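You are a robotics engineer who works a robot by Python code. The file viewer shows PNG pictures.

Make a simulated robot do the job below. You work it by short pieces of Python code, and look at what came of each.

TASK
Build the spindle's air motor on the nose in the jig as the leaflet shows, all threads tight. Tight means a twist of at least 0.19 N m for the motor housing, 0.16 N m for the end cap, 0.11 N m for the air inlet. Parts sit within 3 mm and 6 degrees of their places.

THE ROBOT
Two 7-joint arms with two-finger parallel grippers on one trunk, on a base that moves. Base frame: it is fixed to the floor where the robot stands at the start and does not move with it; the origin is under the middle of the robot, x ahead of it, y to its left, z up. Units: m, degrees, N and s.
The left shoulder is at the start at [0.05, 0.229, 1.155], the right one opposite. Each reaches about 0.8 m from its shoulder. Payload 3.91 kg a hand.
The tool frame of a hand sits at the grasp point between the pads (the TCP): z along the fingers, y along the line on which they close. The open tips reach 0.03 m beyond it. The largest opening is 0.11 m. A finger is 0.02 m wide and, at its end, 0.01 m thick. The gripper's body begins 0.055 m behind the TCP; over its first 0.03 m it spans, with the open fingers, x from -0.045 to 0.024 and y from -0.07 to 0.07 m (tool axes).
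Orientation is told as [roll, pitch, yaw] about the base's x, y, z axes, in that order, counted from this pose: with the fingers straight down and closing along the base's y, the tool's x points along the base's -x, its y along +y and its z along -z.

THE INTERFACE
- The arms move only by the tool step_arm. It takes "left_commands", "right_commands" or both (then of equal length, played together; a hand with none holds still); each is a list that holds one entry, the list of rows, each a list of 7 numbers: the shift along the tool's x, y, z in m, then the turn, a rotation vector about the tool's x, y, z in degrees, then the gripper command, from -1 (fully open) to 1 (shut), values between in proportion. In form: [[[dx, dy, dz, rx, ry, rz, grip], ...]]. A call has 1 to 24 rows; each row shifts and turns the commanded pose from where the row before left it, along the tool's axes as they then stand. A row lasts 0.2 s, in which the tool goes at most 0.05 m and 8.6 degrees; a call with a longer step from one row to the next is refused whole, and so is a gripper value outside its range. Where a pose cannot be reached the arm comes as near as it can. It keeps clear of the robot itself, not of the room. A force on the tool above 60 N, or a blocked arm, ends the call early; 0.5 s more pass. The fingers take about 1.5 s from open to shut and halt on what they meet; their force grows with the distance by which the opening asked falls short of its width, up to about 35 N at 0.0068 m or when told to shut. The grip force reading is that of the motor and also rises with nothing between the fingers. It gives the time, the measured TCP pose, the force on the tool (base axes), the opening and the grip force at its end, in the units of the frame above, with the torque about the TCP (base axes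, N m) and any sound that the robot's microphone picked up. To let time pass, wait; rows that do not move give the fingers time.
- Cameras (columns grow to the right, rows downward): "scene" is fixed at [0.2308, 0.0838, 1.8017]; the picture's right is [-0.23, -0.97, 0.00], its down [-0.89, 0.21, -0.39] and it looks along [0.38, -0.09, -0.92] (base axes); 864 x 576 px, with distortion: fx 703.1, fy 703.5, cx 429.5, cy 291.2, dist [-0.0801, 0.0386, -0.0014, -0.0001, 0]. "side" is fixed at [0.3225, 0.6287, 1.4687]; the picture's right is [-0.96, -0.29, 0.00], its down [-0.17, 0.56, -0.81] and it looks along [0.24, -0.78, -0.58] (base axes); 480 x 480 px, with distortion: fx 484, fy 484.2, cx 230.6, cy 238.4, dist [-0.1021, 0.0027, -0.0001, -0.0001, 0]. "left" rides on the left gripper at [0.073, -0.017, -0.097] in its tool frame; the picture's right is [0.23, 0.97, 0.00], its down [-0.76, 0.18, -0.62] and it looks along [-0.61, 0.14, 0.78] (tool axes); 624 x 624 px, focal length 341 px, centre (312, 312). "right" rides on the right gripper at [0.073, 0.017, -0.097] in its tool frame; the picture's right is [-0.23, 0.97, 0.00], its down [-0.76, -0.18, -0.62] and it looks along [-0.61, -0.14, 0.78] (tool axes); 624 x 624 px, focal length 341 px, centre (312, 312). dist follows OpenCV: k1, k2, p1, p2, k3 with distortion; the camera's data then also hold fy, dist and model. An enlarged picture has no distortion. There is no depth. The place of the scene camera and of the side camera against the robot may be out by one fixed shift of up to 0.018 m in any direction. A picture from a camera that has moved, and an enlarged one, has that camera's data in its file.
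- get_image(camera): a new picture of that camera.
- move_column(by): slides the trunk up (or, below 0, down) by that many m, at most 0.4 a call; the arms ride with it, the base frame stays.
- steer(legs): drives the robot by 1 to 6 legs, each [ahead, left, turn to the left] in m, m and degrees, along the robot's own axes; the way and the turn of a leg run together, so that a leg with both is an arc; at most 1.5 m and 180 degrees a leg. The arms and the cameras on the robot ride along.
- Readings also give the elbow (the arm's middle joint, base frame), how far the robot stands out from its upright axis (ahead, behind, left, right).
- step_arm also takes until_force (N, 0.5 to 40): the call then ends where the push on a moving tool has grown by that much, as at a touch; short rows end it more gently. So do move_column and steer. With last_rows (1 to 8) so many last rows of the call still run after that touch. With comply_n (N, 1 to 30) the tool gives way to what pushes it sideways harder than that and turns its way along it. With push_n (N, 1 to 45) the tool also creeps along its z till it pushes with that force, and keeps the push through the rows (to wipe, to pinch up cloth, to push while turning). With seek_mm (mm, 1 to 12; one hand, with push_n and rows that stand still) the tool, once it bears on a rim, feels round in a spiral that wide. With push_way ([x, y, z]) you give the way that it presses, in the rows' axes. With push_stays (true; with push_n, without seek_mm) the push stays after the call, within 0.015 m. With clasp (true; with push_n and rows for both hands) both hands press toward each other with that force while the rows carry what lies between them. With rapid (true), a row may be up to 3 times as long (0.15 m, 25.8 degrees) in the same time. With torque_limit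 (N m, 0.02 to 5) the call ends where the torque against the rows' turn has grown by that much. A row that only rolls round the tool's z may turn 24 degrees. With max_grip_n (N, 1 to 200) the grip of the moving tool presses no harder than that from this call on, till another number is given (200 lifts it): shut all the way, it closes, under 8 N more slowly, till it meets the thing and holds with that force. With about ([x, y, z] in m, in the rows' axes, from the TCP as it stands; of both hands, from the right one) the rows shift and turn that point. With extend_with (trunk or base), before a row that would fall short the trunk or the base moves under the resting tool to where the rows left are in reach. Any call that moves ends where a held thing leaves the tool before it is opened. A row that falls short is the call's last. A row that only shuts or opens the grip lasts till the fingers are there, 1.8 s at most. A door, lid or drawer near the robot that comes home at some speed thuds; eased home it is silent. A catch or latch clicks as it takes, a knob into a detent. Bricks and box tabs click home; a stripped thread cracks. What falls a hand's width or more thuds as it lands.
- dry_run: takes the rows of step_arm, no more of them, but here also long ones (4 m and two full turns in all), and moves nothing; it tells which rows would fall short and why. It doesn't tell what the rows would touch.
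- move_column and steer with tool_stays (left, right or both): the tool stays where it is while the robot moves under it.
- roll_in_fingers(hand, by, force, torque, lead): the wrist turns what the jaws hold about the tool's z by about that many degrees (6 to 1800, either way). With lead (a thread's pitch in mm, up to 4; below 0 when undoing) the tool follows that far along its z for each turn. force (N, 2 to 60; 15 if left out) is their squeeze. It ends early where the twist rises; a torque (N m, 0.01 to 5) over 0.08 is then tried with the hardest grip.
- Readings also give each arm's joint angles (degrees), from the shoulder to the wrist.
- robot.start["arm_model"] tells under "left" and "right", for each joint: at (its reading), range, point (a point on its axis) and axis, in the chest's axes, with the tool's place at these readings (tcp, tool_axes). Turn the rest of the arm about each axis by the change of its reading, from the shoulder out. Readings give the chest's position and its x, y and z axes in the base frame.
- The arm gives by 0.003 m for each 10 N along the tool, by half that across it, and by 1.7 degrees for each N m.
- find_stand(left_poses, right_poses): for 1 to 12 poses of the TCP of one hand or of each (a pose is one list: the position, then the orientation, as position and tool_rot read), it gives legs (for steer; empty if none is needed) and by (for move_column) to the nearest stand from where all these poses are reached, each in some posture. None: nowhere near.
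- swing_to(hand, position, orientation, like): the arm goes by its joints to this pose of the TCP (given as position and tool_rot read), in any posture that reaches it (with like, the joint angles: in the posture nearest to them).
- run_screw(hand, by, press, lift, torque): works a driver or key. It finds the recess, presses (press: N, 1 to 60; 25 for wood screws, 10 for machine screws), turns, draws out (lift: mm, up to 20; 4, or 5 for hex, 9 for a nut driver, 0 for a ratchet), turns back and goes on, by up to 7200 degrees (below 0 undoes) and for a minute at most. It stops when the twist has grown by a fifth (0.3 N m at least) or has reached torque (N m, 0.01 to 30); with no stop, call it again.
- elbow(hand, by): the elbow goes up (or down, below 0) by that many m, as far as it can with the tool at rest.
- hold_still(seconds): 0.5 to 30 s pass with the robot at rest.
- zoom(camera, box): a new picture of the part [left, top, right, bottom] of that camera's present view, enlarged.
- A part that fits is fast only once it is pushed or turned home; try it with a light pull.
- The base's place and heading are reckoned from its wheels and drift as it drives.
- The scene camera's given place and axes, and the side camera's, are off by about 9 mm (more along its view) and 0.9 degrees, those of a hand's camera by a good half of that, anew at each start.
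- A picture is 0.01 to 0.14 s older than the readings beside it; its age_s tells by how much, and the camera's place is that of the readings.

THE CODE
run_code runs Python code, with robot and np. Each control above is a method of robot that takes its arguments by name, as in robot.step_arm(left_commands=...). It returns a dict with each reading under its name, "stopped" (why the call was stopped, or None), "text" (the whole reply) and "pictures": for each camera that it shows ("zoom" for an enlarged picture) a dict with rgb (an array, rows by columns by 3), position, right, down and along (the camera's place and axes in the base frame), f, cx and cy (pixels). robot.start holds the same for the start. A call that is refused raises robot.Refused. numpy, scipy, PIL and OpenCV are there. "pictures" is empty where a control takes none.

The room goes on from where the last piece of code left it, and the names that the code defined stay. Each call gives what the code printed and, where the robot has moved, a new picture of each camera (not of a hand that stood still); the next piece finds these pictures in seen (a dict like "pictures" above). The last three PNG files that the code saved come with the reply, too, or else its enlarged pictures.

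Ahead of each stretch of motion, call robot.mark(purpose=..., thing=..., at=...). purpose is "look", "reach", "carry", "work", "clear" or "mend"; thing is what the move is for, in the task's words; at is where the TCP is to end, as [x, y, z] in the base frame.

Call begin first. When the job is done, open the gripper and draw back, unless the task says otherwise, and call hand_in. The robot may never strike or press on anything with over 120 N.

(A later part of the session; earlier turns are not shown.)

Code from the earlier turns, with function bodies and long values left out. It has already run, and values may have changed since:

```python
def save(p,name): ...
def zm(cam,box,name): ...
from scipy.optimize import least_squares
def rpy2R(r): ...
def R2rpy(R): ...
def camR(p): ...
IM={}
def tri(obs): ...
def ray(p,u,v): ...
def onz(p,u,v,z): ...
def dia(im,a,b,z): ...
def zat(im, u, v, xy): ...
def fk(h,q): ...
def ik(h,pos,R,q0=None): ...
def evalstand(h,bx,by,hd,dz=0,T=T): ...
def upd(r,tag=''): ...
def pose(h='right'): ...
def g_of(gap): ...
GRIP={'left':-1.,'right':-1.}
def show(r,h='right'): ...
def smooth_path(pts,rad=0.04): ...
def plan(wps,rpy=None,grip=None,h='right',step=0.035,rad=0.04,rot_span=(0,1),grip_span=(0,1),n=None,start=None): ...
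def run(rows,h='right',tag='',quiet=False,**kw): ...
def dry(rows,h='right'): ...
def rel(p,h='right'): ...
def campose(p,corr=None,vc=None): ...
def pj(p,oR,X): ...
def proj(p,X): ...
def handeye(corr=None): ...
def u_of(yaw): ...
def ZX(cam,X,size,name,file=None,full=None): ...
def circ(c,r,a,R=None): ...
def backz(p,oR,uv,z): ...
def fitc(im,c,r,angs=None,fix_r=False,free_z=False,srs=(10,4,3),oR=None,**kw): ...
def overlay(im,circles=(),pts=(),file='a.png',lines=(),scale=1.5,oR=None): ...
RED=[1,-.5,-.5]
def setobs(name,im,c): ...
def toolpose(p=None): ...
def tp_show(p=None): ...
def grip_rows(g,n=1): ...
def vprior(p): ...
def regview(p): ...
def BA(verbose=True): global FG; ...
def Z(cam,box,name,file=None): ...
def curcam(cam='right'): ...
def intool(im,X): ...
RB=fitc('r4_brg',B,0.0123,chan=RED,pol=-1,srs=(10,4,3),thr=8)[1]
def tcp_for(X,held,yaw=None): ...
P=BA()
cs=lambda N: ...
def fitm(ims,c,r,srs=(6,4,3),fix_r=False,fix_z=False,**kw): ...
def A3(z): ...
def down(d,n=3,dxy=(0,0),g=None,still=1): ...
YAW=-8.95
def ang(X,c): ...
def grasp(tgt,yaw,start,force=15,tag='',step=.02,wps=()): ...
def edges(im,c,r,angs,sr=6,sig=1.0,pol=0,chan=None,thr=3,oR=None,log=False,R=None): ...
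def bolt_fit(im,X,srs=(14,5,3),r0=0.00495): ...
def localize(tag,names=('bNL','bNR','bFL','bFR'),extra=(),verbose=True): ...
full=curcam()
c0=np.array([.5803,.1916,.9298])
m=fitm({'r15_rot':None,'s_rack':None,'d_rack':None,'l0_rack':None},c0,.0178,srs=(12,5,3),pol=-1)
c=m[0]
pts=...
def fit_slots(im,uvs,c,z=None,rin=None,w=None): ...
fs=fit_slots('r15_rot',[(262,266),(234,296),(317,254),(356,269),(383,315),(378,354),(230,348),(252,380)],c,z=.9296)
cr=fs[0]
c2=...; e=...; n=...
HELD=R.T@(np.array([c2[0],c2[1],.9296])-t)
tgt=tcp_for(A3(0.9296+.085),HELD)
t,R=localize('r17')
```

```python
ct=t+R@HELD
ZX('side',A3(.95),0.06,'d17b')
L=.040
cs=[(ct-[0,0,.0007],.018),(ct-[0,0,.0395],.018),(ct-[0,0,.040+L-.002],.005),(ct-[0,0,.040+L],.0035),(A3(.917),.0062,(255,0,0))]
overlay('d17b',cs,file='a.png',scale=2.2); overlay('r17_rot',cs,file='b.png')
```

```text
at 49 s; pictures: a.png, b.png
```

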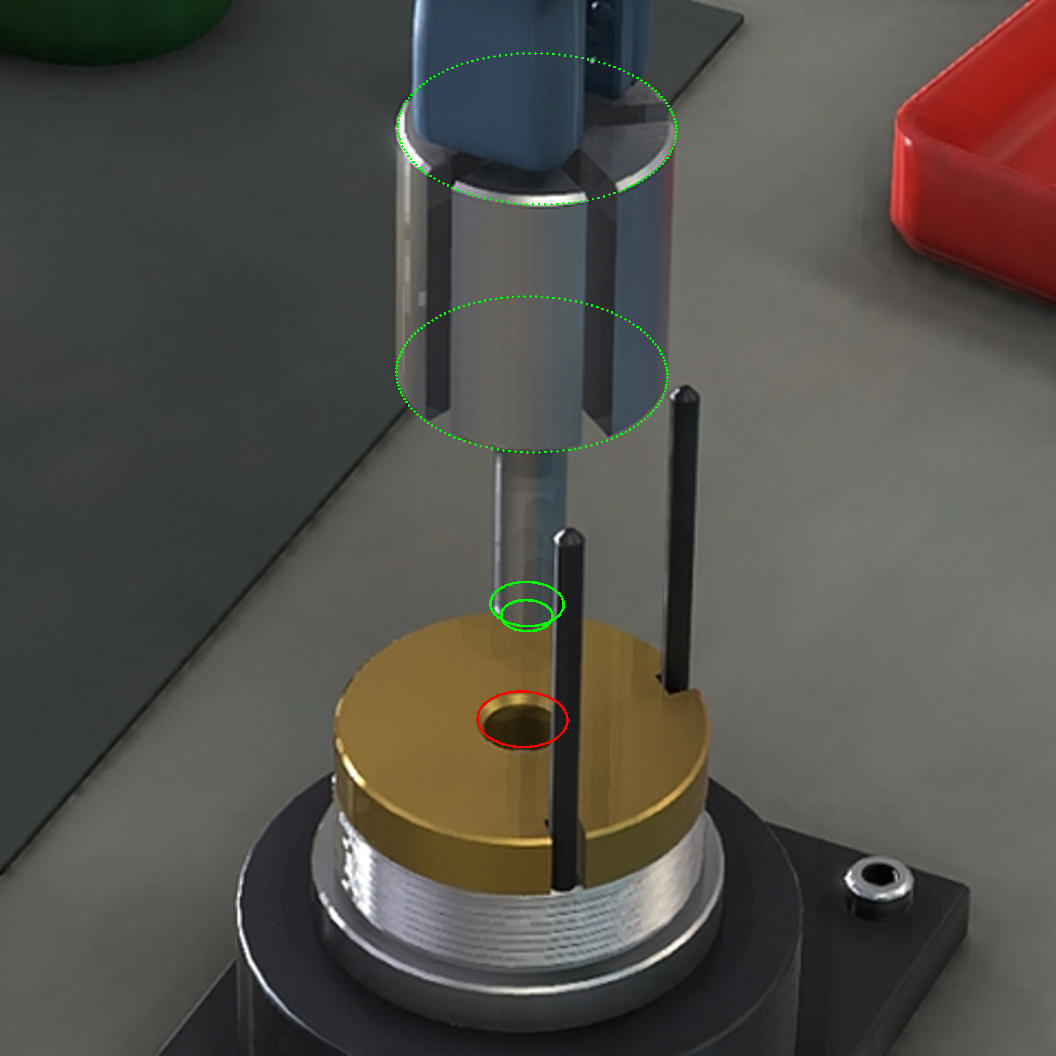

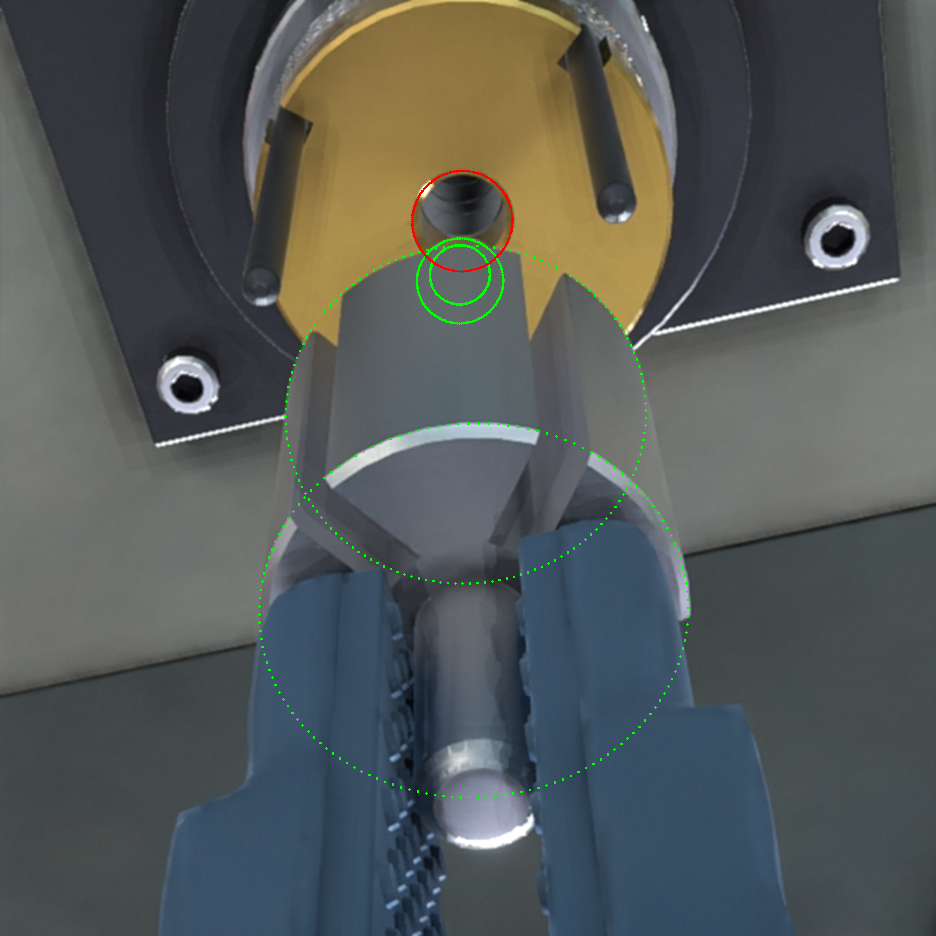

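```python
def slide(d,dxy=(0,0),drift=(-0.0006/0.066,0),step=0.0045,still=1,g=None,first=0.004):
    "down by d, with the xy correction made in the first row and the arm's drift taken out on the way"
    R=pose()[1]; g=GRIP['right'] if g is None else g; first=min(first,d/2); n=int(np.clip(np.ceil((d-first)/step),1,22-still)); s=(d-first)/n
    rows=[[*map(float,R.T@np.array([dxy[0],dxy[1],-first])),0,0,0,float(g)]]
    rows+=[[*map(float,R.T@np.array([drift[0]*s,drift[1]*s,-s])),0,0,0,float(g)] for _ in range(n)]
    return rows+grip_rows(g,still)
r=run(slide(0.0605,(0.0002,0.0006)),tag='ins rotor',until_force=5)
t,R=localize('r18'); print('part',t+R@HELD-A3(0.9565))
ZX('side',A3(.94),0.1,'d18','a.png')
```

```text
t 52.9 pos [0.5238, -0.043, 0.991] rot [0.0, -0.1, -9.2] F [0.4, 0.1, -2.1] T [0.0, 0.03, 0.02] gap 0.0094 gf 22.7 q [81.0, 68.6, -75.6, 134.3, -88.3, 96.7, -98.3] chest [0.1722, 0.1632, 1.1617] stopped stopped in row 15 (right hand): the force on the tool changed by as much as was asked; the commanded pose now lies on the row's line, as far along as the tool got
   >> right joints allow a turn about the tool's z of: [270.0, -70.0]
   >> stops so far: 1
   >> stopped in row 15 (right hand): the force on the tool changed by as much as was asked; the commanded pose now lies on the row's line, as far along as the tool got
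loc ['bNL', 'bNR', 'bFL', 'bFR'] res 0.6 tool [ 0.5238 -0.043   0.9901] [-0.09 -0.15 -9.13] vs prior [-0.18 -0.69 -0.3 ]
part [ 0.0007 -0.0003 -0.0006]
at 53 s; pictures: scene, right, side, a.png
```

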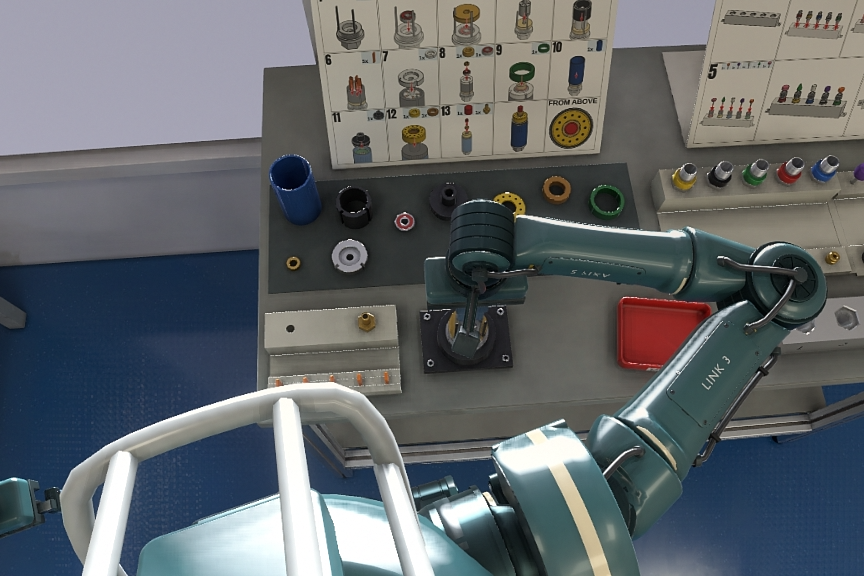

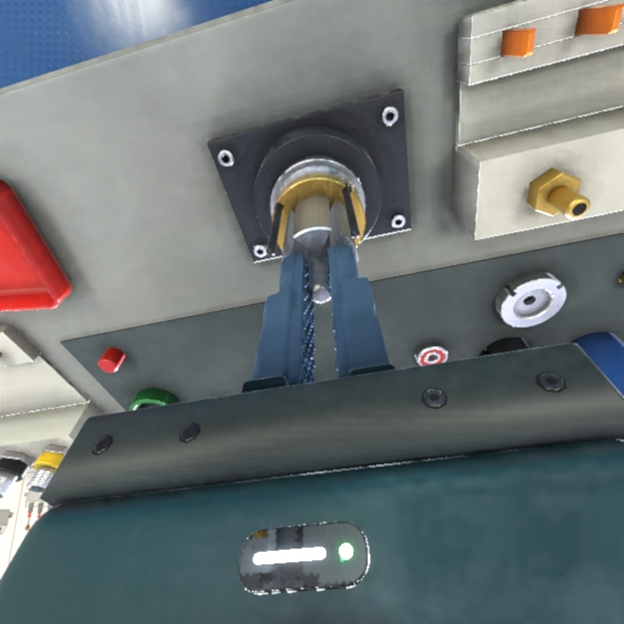

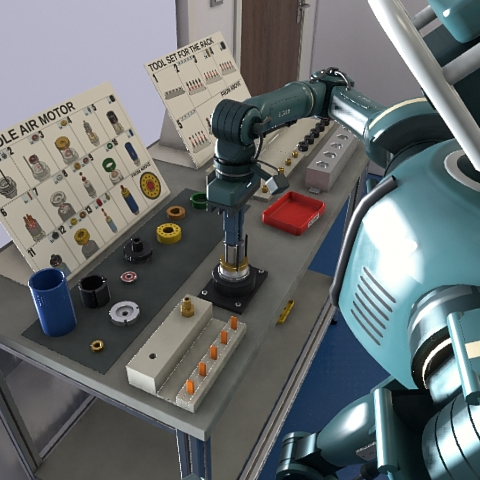

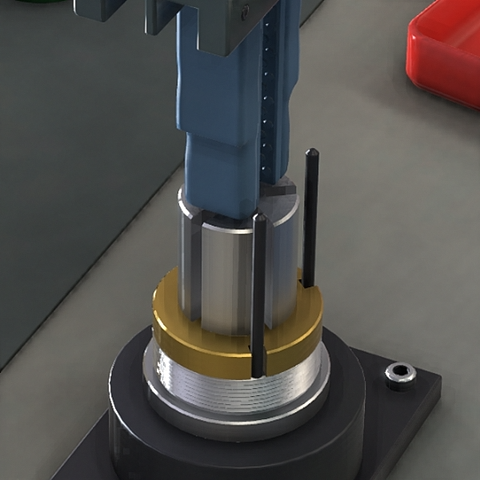

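```python
c=P['cyl']
robot.mark(purpose='clear',thing='rotor',at=t.tolist())
r=run(grip_rows(g_of(0.022)),tag='rel rotor',quiet=True)
robot.mark(purpose='reach',thing='black cylinder',at=[float(c[0]),float(c[1]),0.909])
tgt=np.array([c[0],c[1],0.945])
rows=plan([t+[0.001,0,.042],tgt+[-.03,-.015,.05],tgt],rpy=[0,0,YAW],grip=g_of(0.062),start=(t,R),step=.028,rad=.03,grip_span=(.2,.7))
r=run(rows,tag='pre cyl'); tp_show()
ZX('right',c,0.075,'r19_cyl','a.png'); ZX('scene',A3(.95),0.07,'s19','b.png'); ZX('side',A3(.94),0.1,'d19','c.png')
```

```text
t 56.8 pos [0.7535, 0.0696, 0.9456] rot [0.0, -0.2, -9.2] F [0.3, 0.4, 0.3] T [0.02, 0.02, 0.01] gap 0.0625 gf 0.0 q [82.4, 27.4, -80.8, 71.0, -98.5, 93.1, -120.8] chest [0.1704, 0.1633, 1.1561] stopped None
   >> right joints allow a turn about the tool's z of: [300.0, -50.0]
   >> stops so far: 1
camtool [0.7538 0.0698 0.9447] [-0.06 -0.2  -9.19]
at 57 s; pictures: scene, right, side, a.png, b.png, c.png
```

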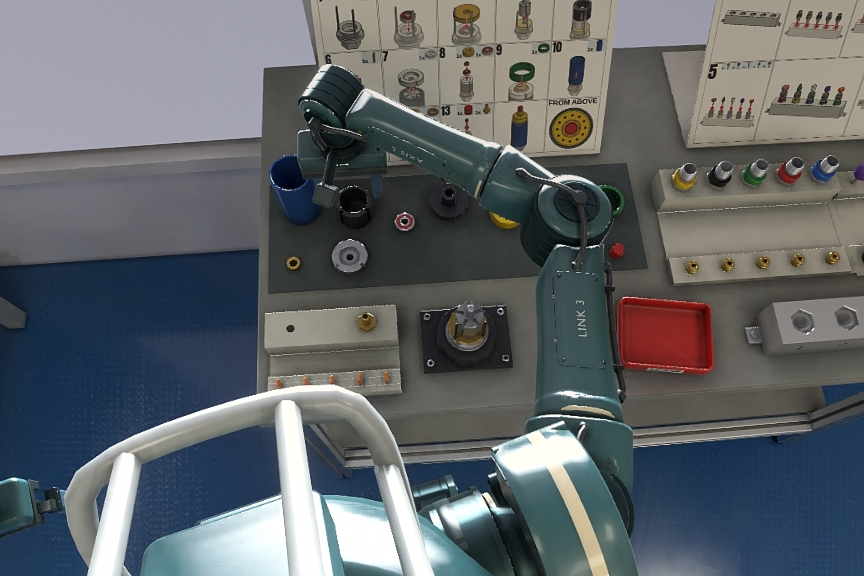

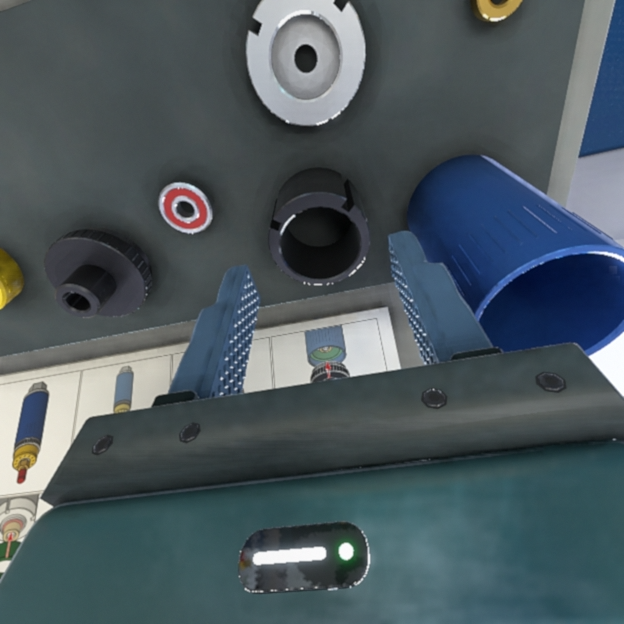

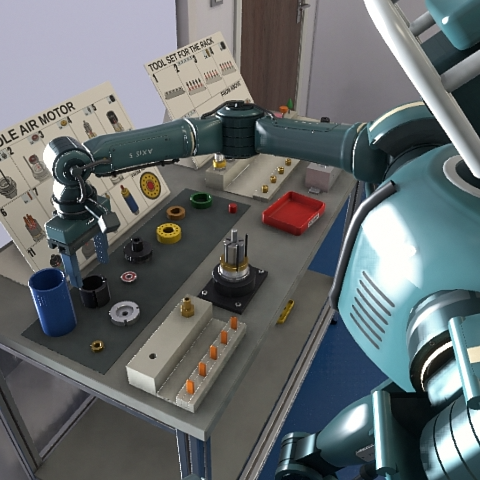

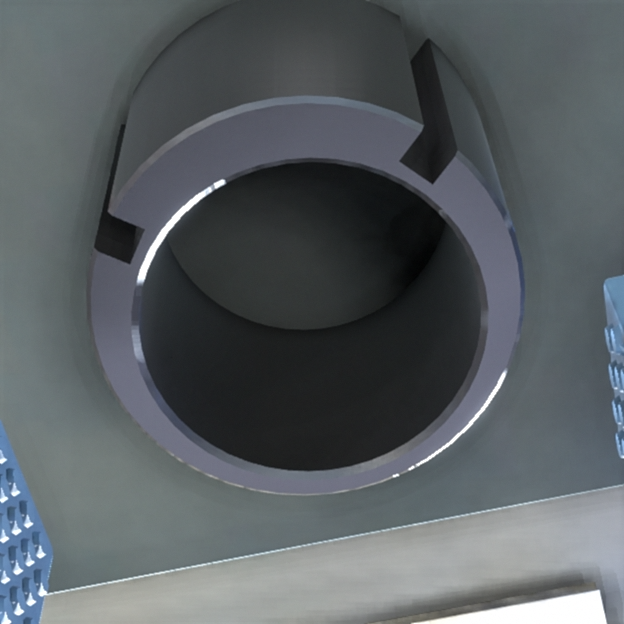

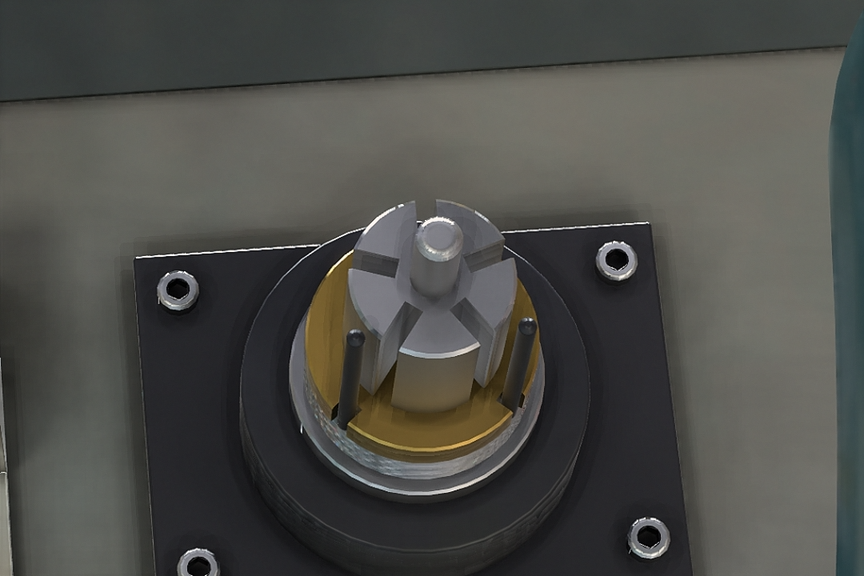

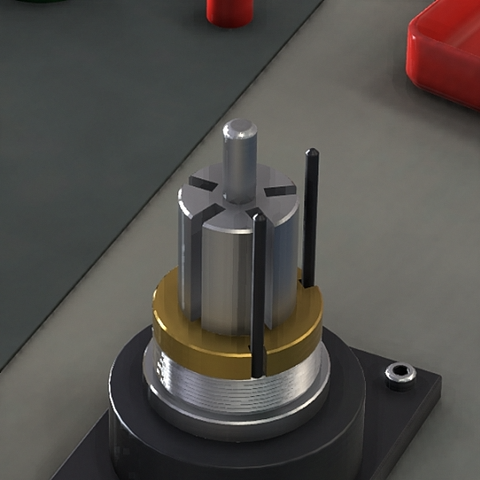

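```python
full=curcam()
for n,sz in (('brgF',.045),('rplate',.07),('ecap',.08),('hous',.08)): ZX('right',P[n]-[0,0,.01*(n=='ecap')],sz,'r19_'+n,full=full)
print('brgF',fitc('r19_brgF',P['brgF'],RB,chan=RED,pol=-1,srs=(20,4,3),thr=8,free_z=True),P['brgF'])
print('rotor',fitm({'s19':None,'d19':None},A3(.9553),.018))
m=fitm({'r19_cyl':None,'r2_cyl':None,'r1_L':None,'s_L':None,'d_L':None},P['cyl'],.026,srs=(10,4,3)); print(m)
c,rr,e,n=fitc('r19_cyl',[*m[0][:2],.889],.026,srs=(10,4,3)); print(c,rr,e,n); RC=rr
print('bore',fitc('r19_cyl',c+[.002,0,-.0004],.0203,srs=(10,4,3),pol=1))
c[2]=.8897
pts=[onz('r19_cyl',u,v,c[2]) for u,v in [(144,229),(130,264),(400,160),(432,184)]]
print([(round(ang(X,c),1),round(np.linalg.norm((X-c)[:2])*1000,1)) for X in pts]); yaw_c=np.mean([ang(X,c) for X in pts])-180; print(yaw_c)
overlay('r19_cyl',[(c-[0,0,.0007],rr),(c-[0,0,.0395],rr),(c+[.002,-.0003,-.0007],.0203)],file='a.png')
overlay('r19_hous',[(P['hous'],.03),(P['hous'],.0265)],file='b.png'); overlay('r19_ecap',[(P['ecap'],.011),(P['ecap']-[0,0,.02],.03)],file='c.png')
```

```text
brgF (array([0.7199, 0.0012, 0.8592]), np.float64(0.012205526782172231), 0.033, 120) [0.7205 0.0017 0.8588]
rotor (array([ 0.5232, -0.0429,  0.9555]), np.float64(0.01803), 0.051, 172)
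(array([0.7535, 0.0702, 0.8905]), np.float64(0.02597), 0.255, 494)
[0.7542 0.0696 0.889 ] 0.026318067269262994 0.025 92
bore (array([0.756 , 0.0695, 0.8886]), np.float64(0.02092545731886397), 0.054, 92)
[(np.float64(216.8), np.float64(21.9)), (np.float64(229.2), np.float64(21.8)), (np.float64(129.8), np.float64(21.9)), (np.float64(117.5), np.float64(21.7))]
-6.693504322992766
at 57 s; pictures: a.png, b.png, c.png
```

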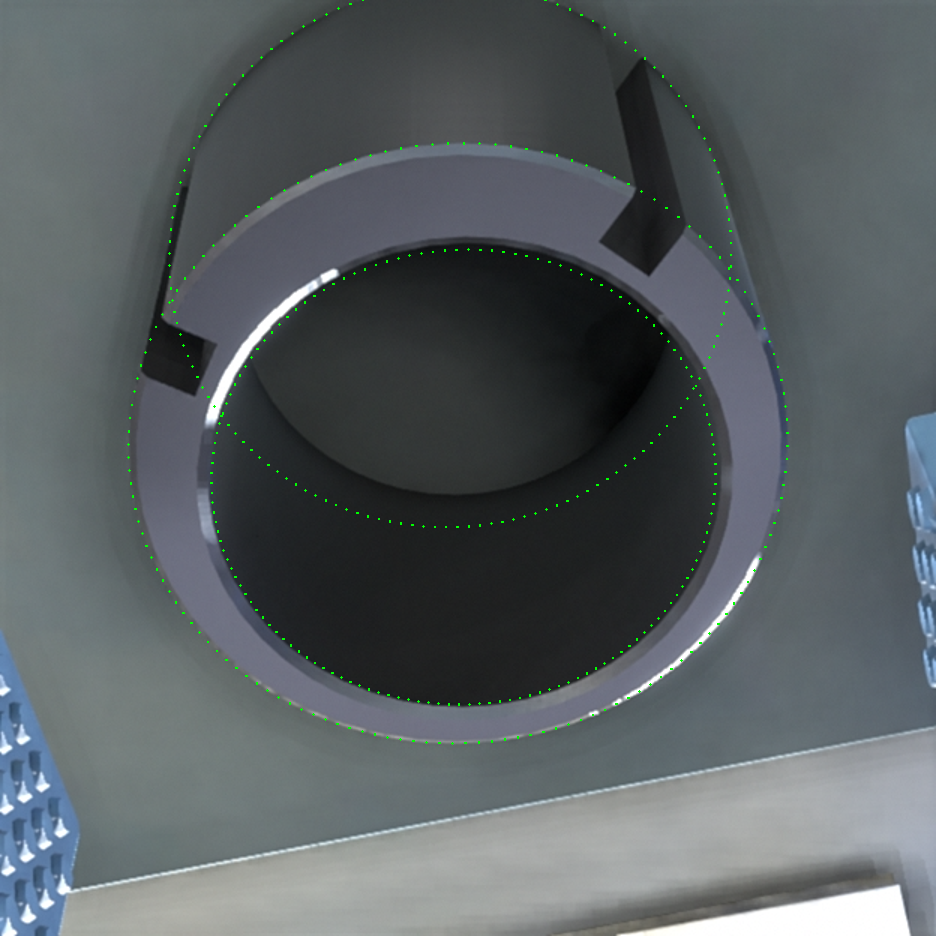

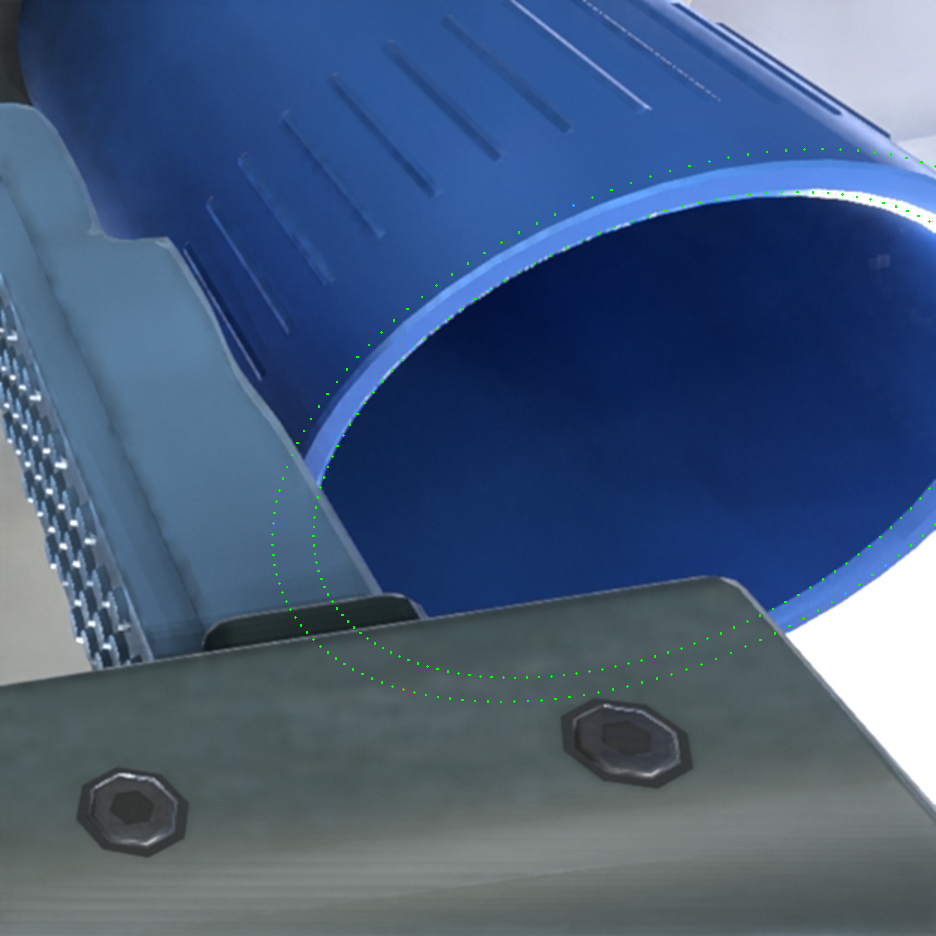

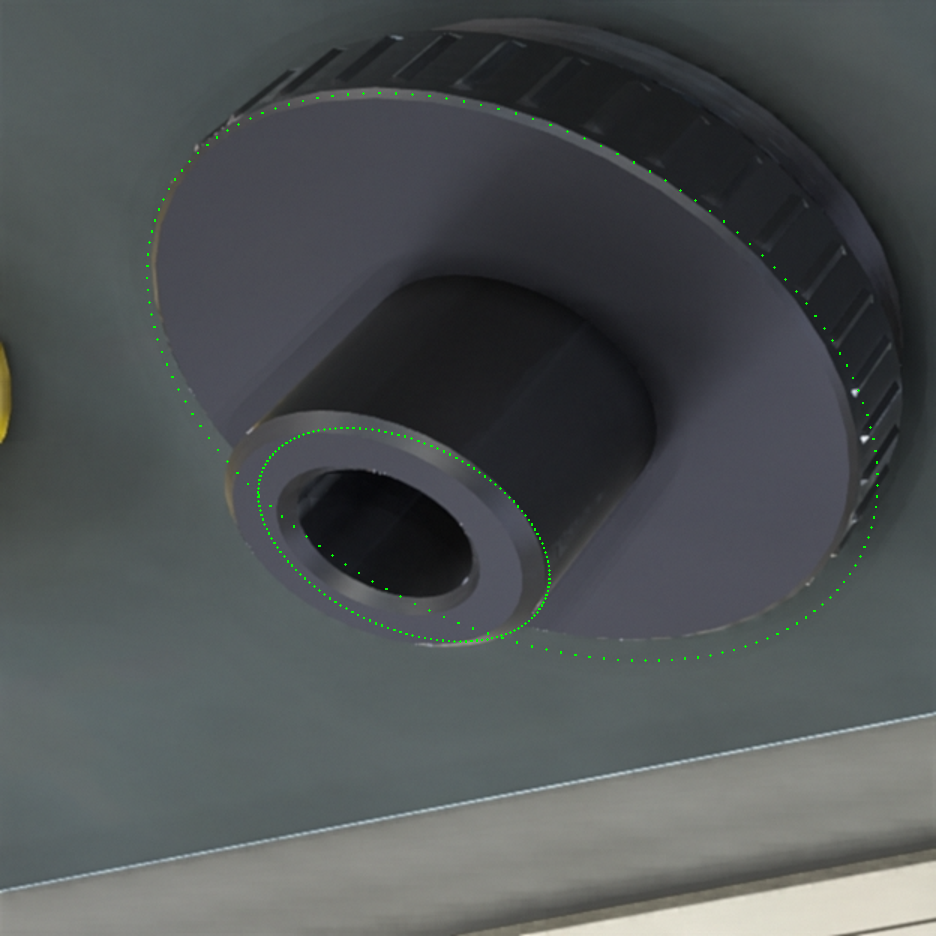

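```python
c,_,e,n=fitc('r19_cyl',[.7536,.0698,.890],.026,srs=(6,4,3),free_z=True); print(c,e,n)
r=grasp(np.array([c[0],c[1],c[2]+.0005+.0195]),-6.7,toolpose('r19_cyl'),force=20,tag='cyl'); tp_show()
ZX('right',c,0.075,'r20_cyl','a.png'); ZX('right',P['brgF'],0.045,'r20_brgF')
print('brgF',fitc('r20_brgF',P['brgF'],RB,chan=RED,pol=-1,srs=(20,4,3),thr=8,free_z=True),P['brgF'])
c2,_,e,n=fitc('r20_cyl',c,.026,srs=(10,4,3),free_z=True); print(c2,e,n,intool('r20_cyl',c2))
```

```text
[0.7532 0.0699 0.8909] 0.024 92
t 59.2 pos [0.7543, 0.0705, 0.9124] rot [-0.1, 0.2, -6.3] F [-0.9, 0.2, -0.2] T [0.02, 0.02, -0.01] gap 0.0516 gf 17.9 q [79.6, 27.0, -82.0, 69.7, -99.6, 90.0, -124.3] chest [0.1704, 0.1633, 1.1561] stopped None
   >> right joints allow a turn about the tool's z of: [300.0, -40.0]
   >> stops so far: 1
camtool [0.7541 0.0708 0.9121] [-0.07  0.3  -6.31]
brgF (array([0.7204, 0.0019, 0.8596]), np.float64(0.012205526782172231), 0.043, 118) [0.7205 0.0017 0.8588]
[0.7536 0.0708 0.8911] 0.031 103 [ 0.37  0.   20.94]
at 59 s; pictures: scene, right, side, a.png
```

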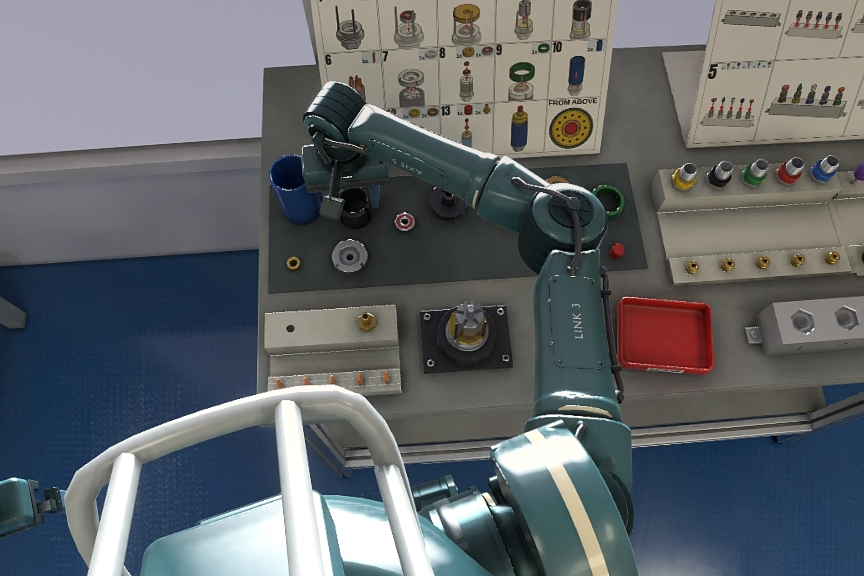

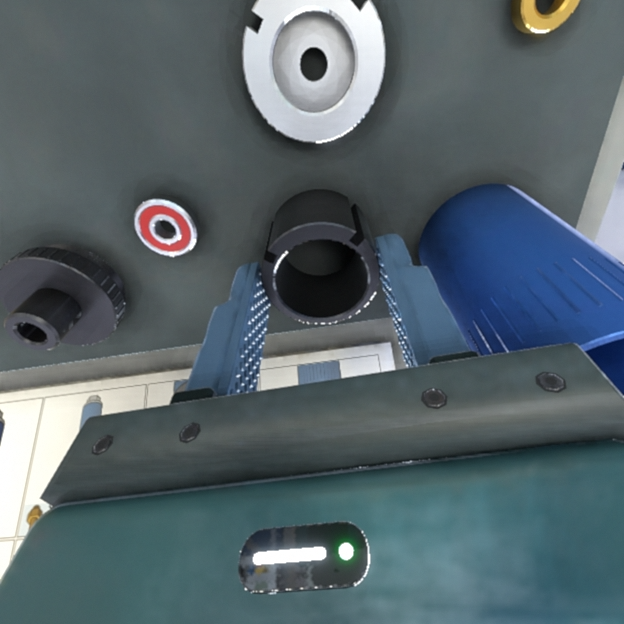

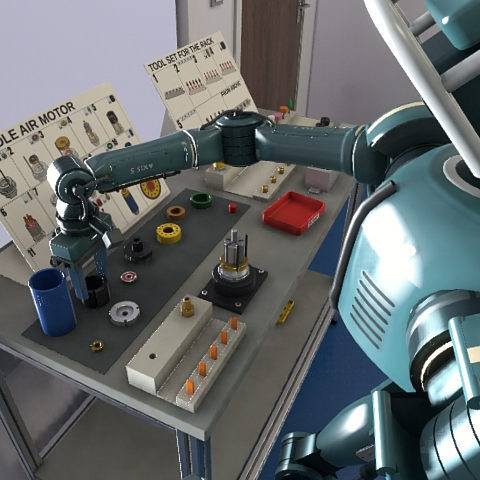

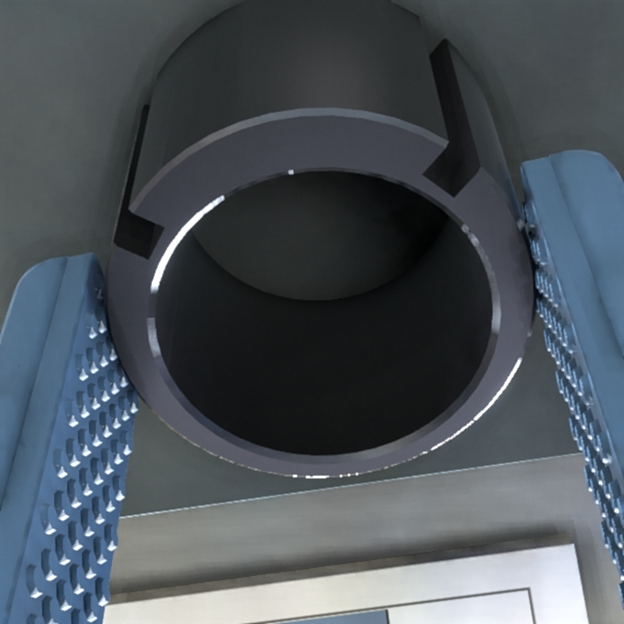

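```python
c2[2]+=.0005
pts=[onz('r20_cyl',u,v,c2[2]) for u,v in [(165,228),(148,259),(423,173),(453,197)]]
print([(round(ang(X,c2),1),round(np.linalg.norm((X-c2)[:2])*1000,1)) for X in pts])
t,R=toolpose('r20_cyl'); dyaw=np.mean([ang(X,c2) for X in pts])-180-R2rpy(R)[2]; print('dyaw',dyaw)
HELD=R.T@(c2-t); print(HELD); Rrel=R.T@rpy2R([0,0,R2rpy(R)[2]+dyaw])   # part's frame in the tool
def rpy_for(yaw,Rrel): return R2rpy(rpy2R([0,0,yaw])@Rrel.T)
rp=rpy_for(YAW,Rrel); print(rp)
tgt=A3(0.988+.0405)-rpy2R(rp)@HELD
robot.mark(purpose='carry',thing='black cylinder over the rotor onto the pins',at=(A3(.957)-rpy2R(rp)@HELD).tolist())
r=run(plan([t+[-.002,-.002,.06],tgt+[.07,.03,.01],tgt],rpy=rp,start=(t,R),step=.025,rad=.06)+grip_rows(1),tag='hover cyl')
t,R=localize('r21'); print('part',t+R@HELD-A3(0.957))
ZX('right',t+R@HELD-[0,0,.012],0.085,'r21_cyl','a.png'); ZX('side',A3(.98),0.1,'d21')
c3,_,e,n=fitc('r21_cyl',t+R@HELD-[0,0,.0005],.026,srs=(8,4,3),free_z=True); print(c3,e,n,intool('r21_cyl',c3))
ct=t+R@HELD; ax=(R@Rrel)[:,2]
overlay('d21',[(ct+ax*.0007,.026),(ct+ax*.04,.026)],[circ(ct+ax*.04,.026,[a])[0] for a in (121.05-5.2,121.05+5.2)]+[P['pinL']],file='b.png',scale=2.2)
```

```text
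[(np.float64(217.2), np.float64(21.4)), (np.float64(229.5), np.float64(21.5)), (np.float64(129.9), np.float64(21.7)), (np.float64(117.7), np.float64(21.4))]
dyaw -0.12029102395113878
[0.0004 0.     0.0204]
[-0.0713  0.2962 -8.8297]
t 62.6 pos [0.522, -0.0419, 1.048] rot [0.3, 0.0, -9.0] F [-0.1, 0.2, -1.9] T [0.0, -0.01, 0.01] gap 0.0516 gf 17.4 q [86.9, 66.6, -67.8, 132.2, -77.6, 104.8, -96.8] chest [0.1705, 0.1632, 1.1561] stopped None
   >> right joints allow a turn about the tool's z of: [270.0, -70.0]
   >> stops so far: 1
loc ['bNL', 'bNR', 'bFL', 'bFR'] res 0.4 tool [ 0.5218 -0.0416  1.0473] [ 0.25  0.04 -8.99] vs prior [-0.25 -0.46 -0.01]
part [-0.0015  0.0013  0.0698]
[ 0.5217 -0.0416  1.0255] 0.043 107 [ 0.08 -0.08 21.72]
at 63 s; pictures: scene, right, side, a.png, b.png
```

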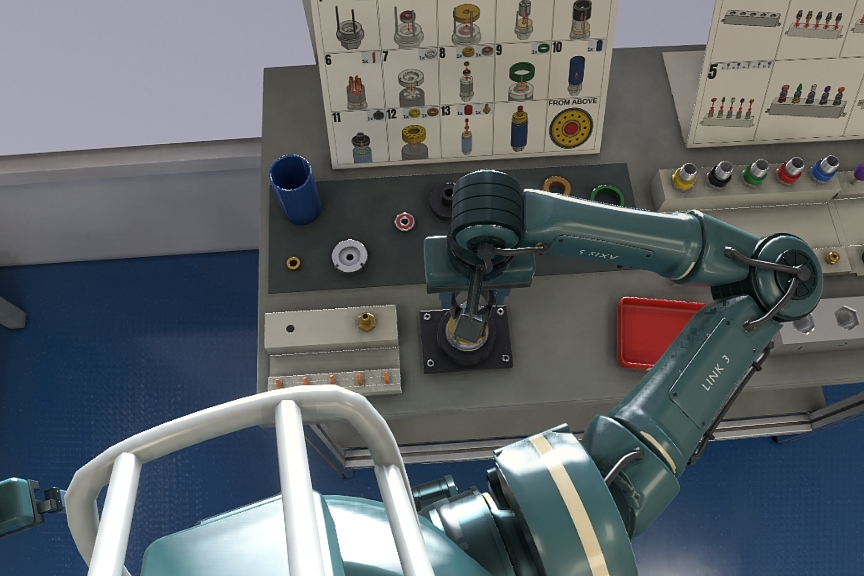

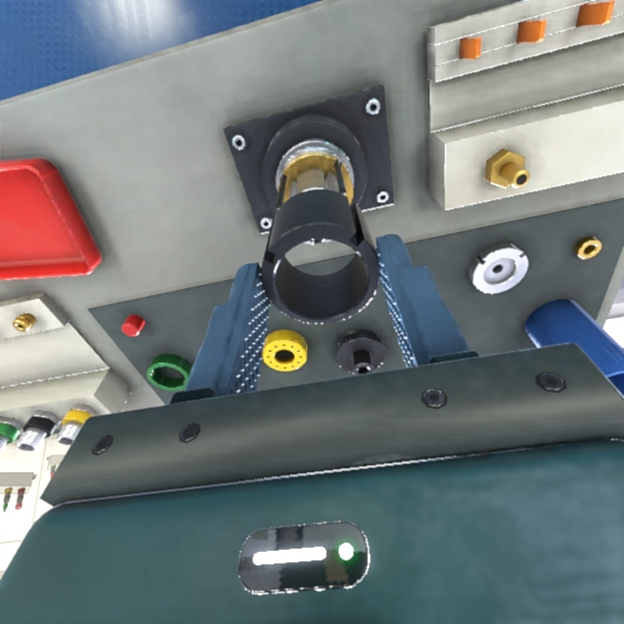

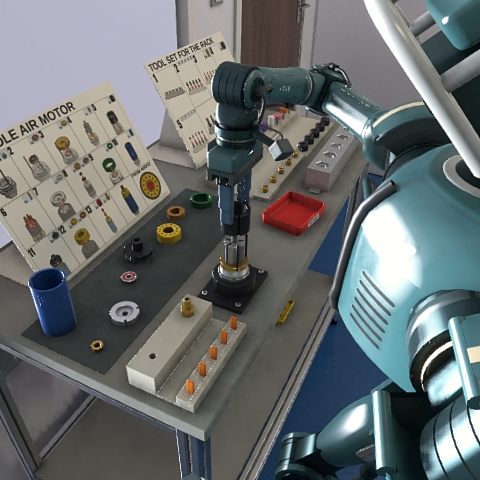

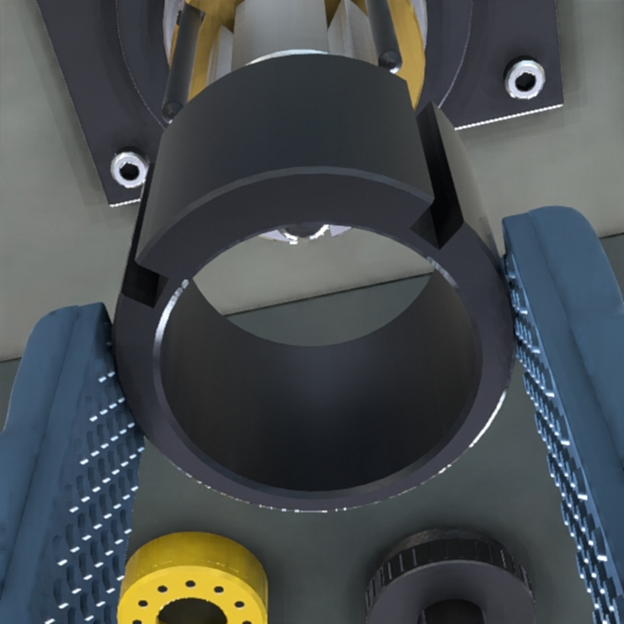

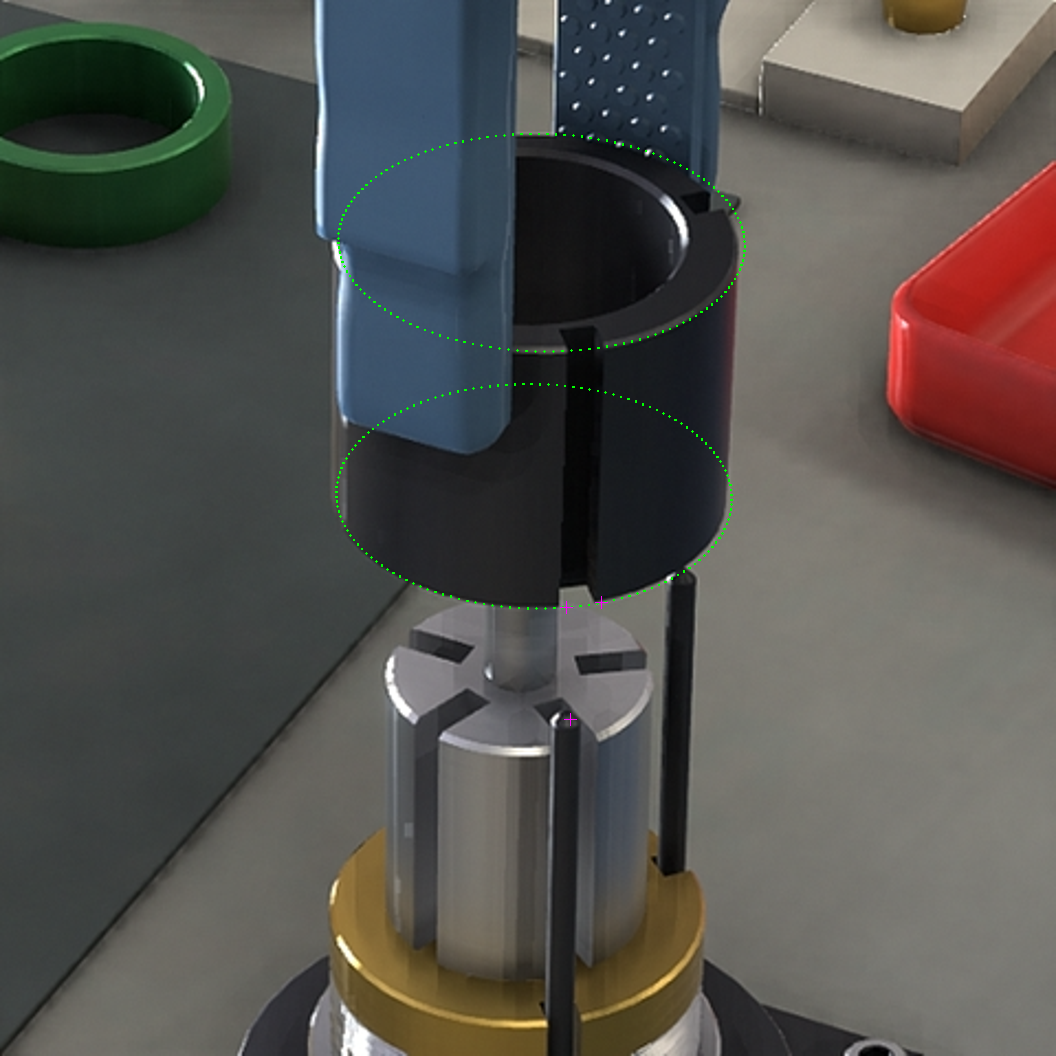

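```python
HELD=np.array([0.15,-0.03,21.0])/1000
def part_state(t,R,H):
    "top centre and bottom centre of the held part, relative to the axis (mm), and its rpy"
    ct=t+R@HELD; cb=ct+(R@Rrel)[:,2]*H
    print('  top',((ct-A3(0))*1000).round(2),'bottom',((cb-A3(0))*1000).round(2),'rpy',R2rpy(R@Rrel).round(2)); return ct,cb
def to_axis(ztop,start,yaw=None,step=.012,off=(0,0)):
    rp=rpy_for(YAW if yaw is None else yaw,Rrel); tgt=A3(ztop)+[*off,0]-rpy2R(rp)@HELD
    return plan([tgt],rpy=rp,start=start,step=step)+grip_rows(GRIP['right'])
r=run(to_axis(0.9695+.04,(t,R)),tag='low cyl')
t,R=localize('r22'); ct,cb=part_state(t,R,.04)
ZX('side',A3(.97),0.1,'d22'); ax=(R@Rrel)[:,2]
overlay('d22',[(ct+ax*.0007,.026),(cb,.026)],[circ(cb,.026,[a])[0] for a in (121.05-5.2,121.05+5.2)]+[P['pinL']],file='a.png',scale=2.2)
```

```text
t 63.7 pos [0.5237, -0.0432, 1.0306] rot [-0.3, 0.1, -8.9] F [0.0, -0.3, -1.5] T [0.01, -0.02, 0.0] gap 0.0516 gf 18.1 q [84.5, 67.2, -69.1, 132.7, -80.6, 103.3, -97.6] chest [0.1706, 0.1632, 1.1561] stopped None
   >> right joints allow a turn about the tool's z of: [270.0, -70.0]
   >> stops so far: 1
loc ['bNL', 'bNR', 'bFL', 'bFR'] res 0.5 tool [ 0.5232 -0.0435  1.0301] [-0.31  0.12 -8.92] vs prior [-0.02 -0.36 -0.47]
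  top [  -0.03   -0.86 1009.09] bottom [  0.06  -1.04 969.09] rpy [-0.24 -0.17 -9.04]
at 64 s; pictures: scene, right, side, a.png
```

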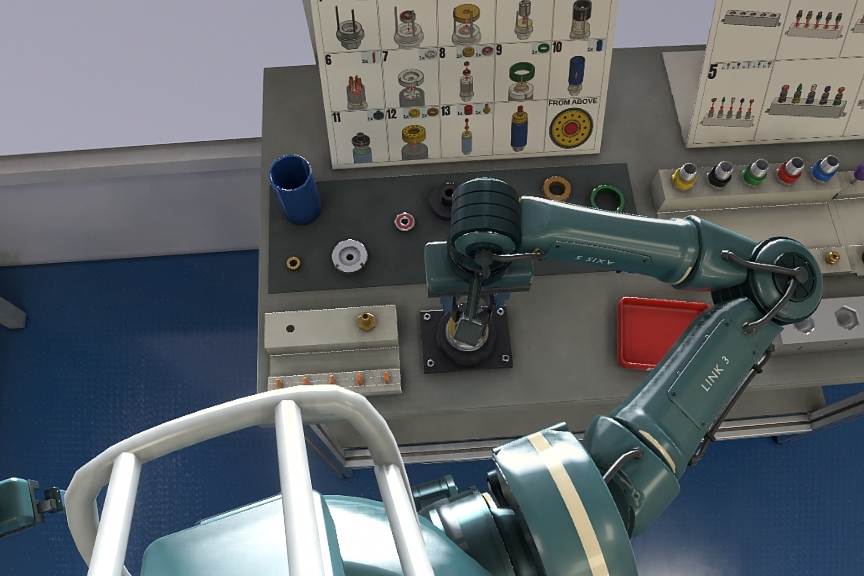

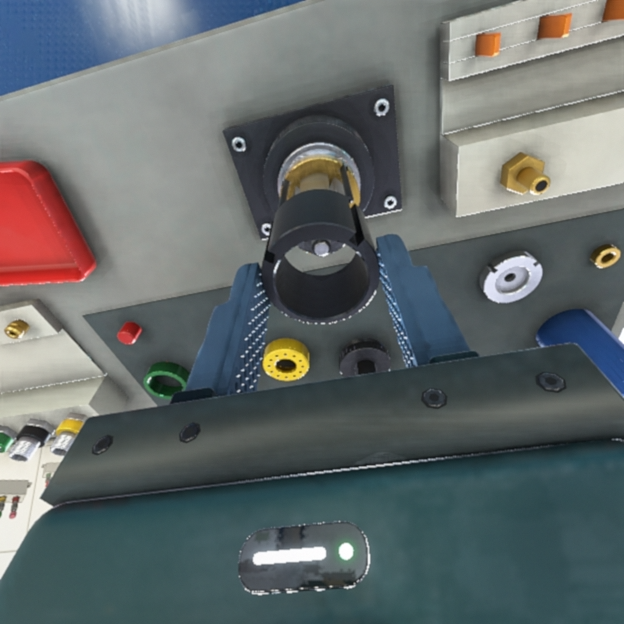

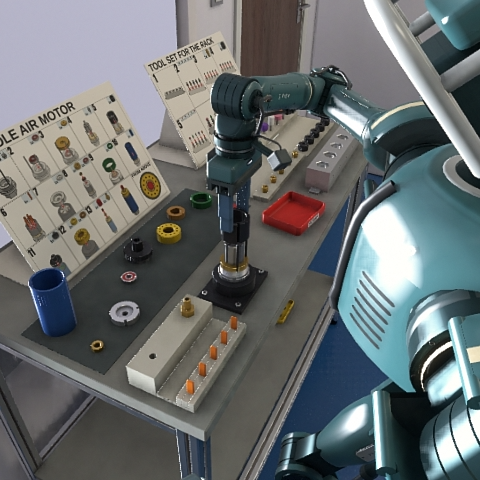

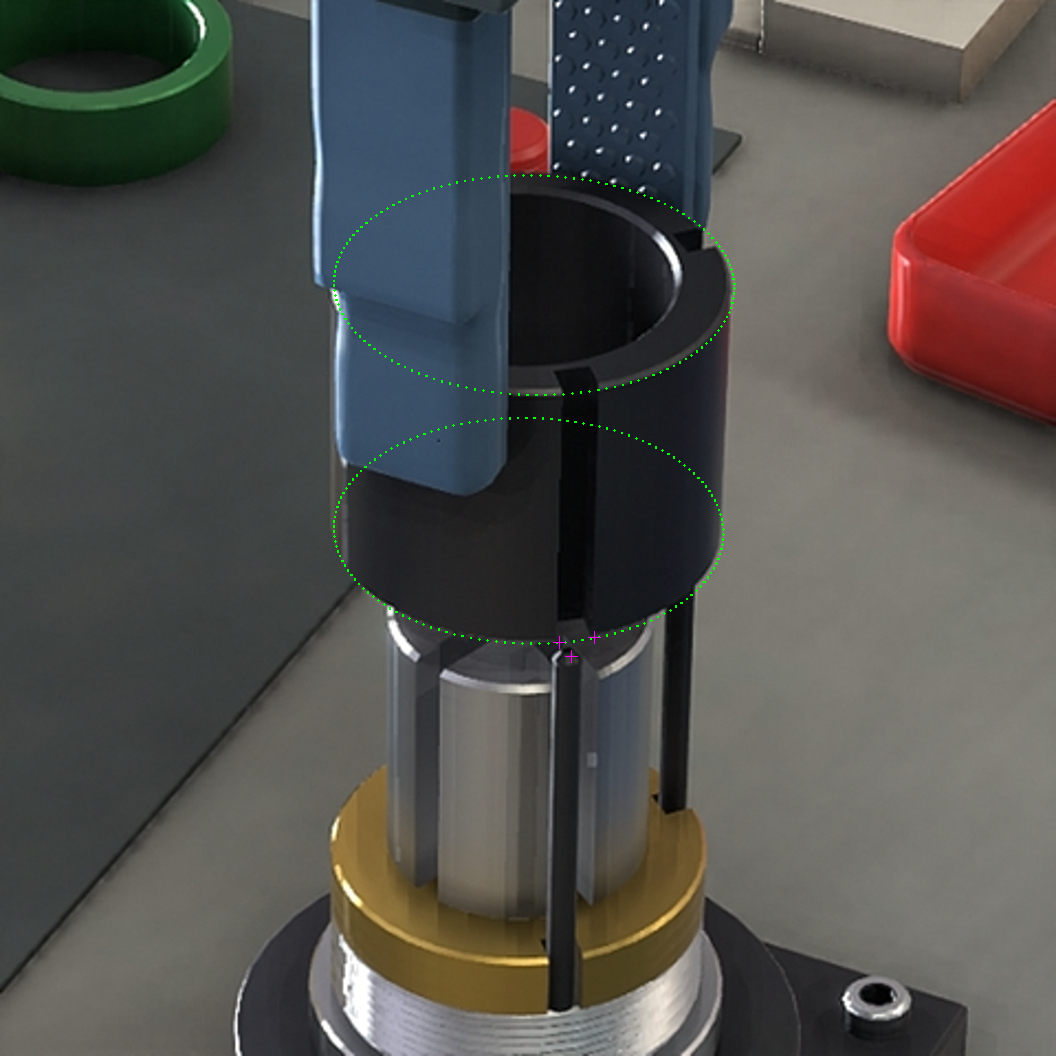

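```python
r=run(slide(0.055,(0.0001,0.0009),drift=(-0.0008/0.06,0),first=.002,step=.004),tag='ins cyl',until_force=5)
t,R=localize('r23'); ct,cb=part_state(t,R,.04)
ZX('right',ct,0.075,'r23_cyl','a.png'); ZX('side',A3(.94),0.1,'d23','b.png')
```

```text
t 67.4 pos [0.5241, -0.0428, 0.9786] rot [-0.3, 0.1, -9.0] F [0.8, 0.2, -2.8] T [0.01, -0.03, -0.01] gap 0.0516 gf 17.8 q [78.2, 68.5, -74.5, 134.2, -89.9, 96.5, -98.7] chest [0.1717, 0.1627, 1.1562] stopped stopped in row 16 (right hand): the force on the tool changed by as much as was asked; the commanded pose now lies on the row's line, as far along as the tool got
   >> right joints allow a turn about the tool's z of: [270.0, -70.0]
   >> stops so far: 1
   >> stopped in row 16 (right hand): the force on the tool changed by as much as was asked; the commanded pose now lies on the row's line, as far along as the tool got
loc ['bNL', 'bNR', 'bFL', 'bFR'] res 0.7 tool [ 0.5239 -0.043   0.9776] [-0.29  0.16 -8.96] vs prior [-0.25  0.52 -0.01]
  top [  0.63  -0.35 956.65] bottom [  0.69  -0.51 916.65] rpy [-0.22 -0.13 -9.08]
at 67 s; pictures: scene, right, side, a.png, b.png
```

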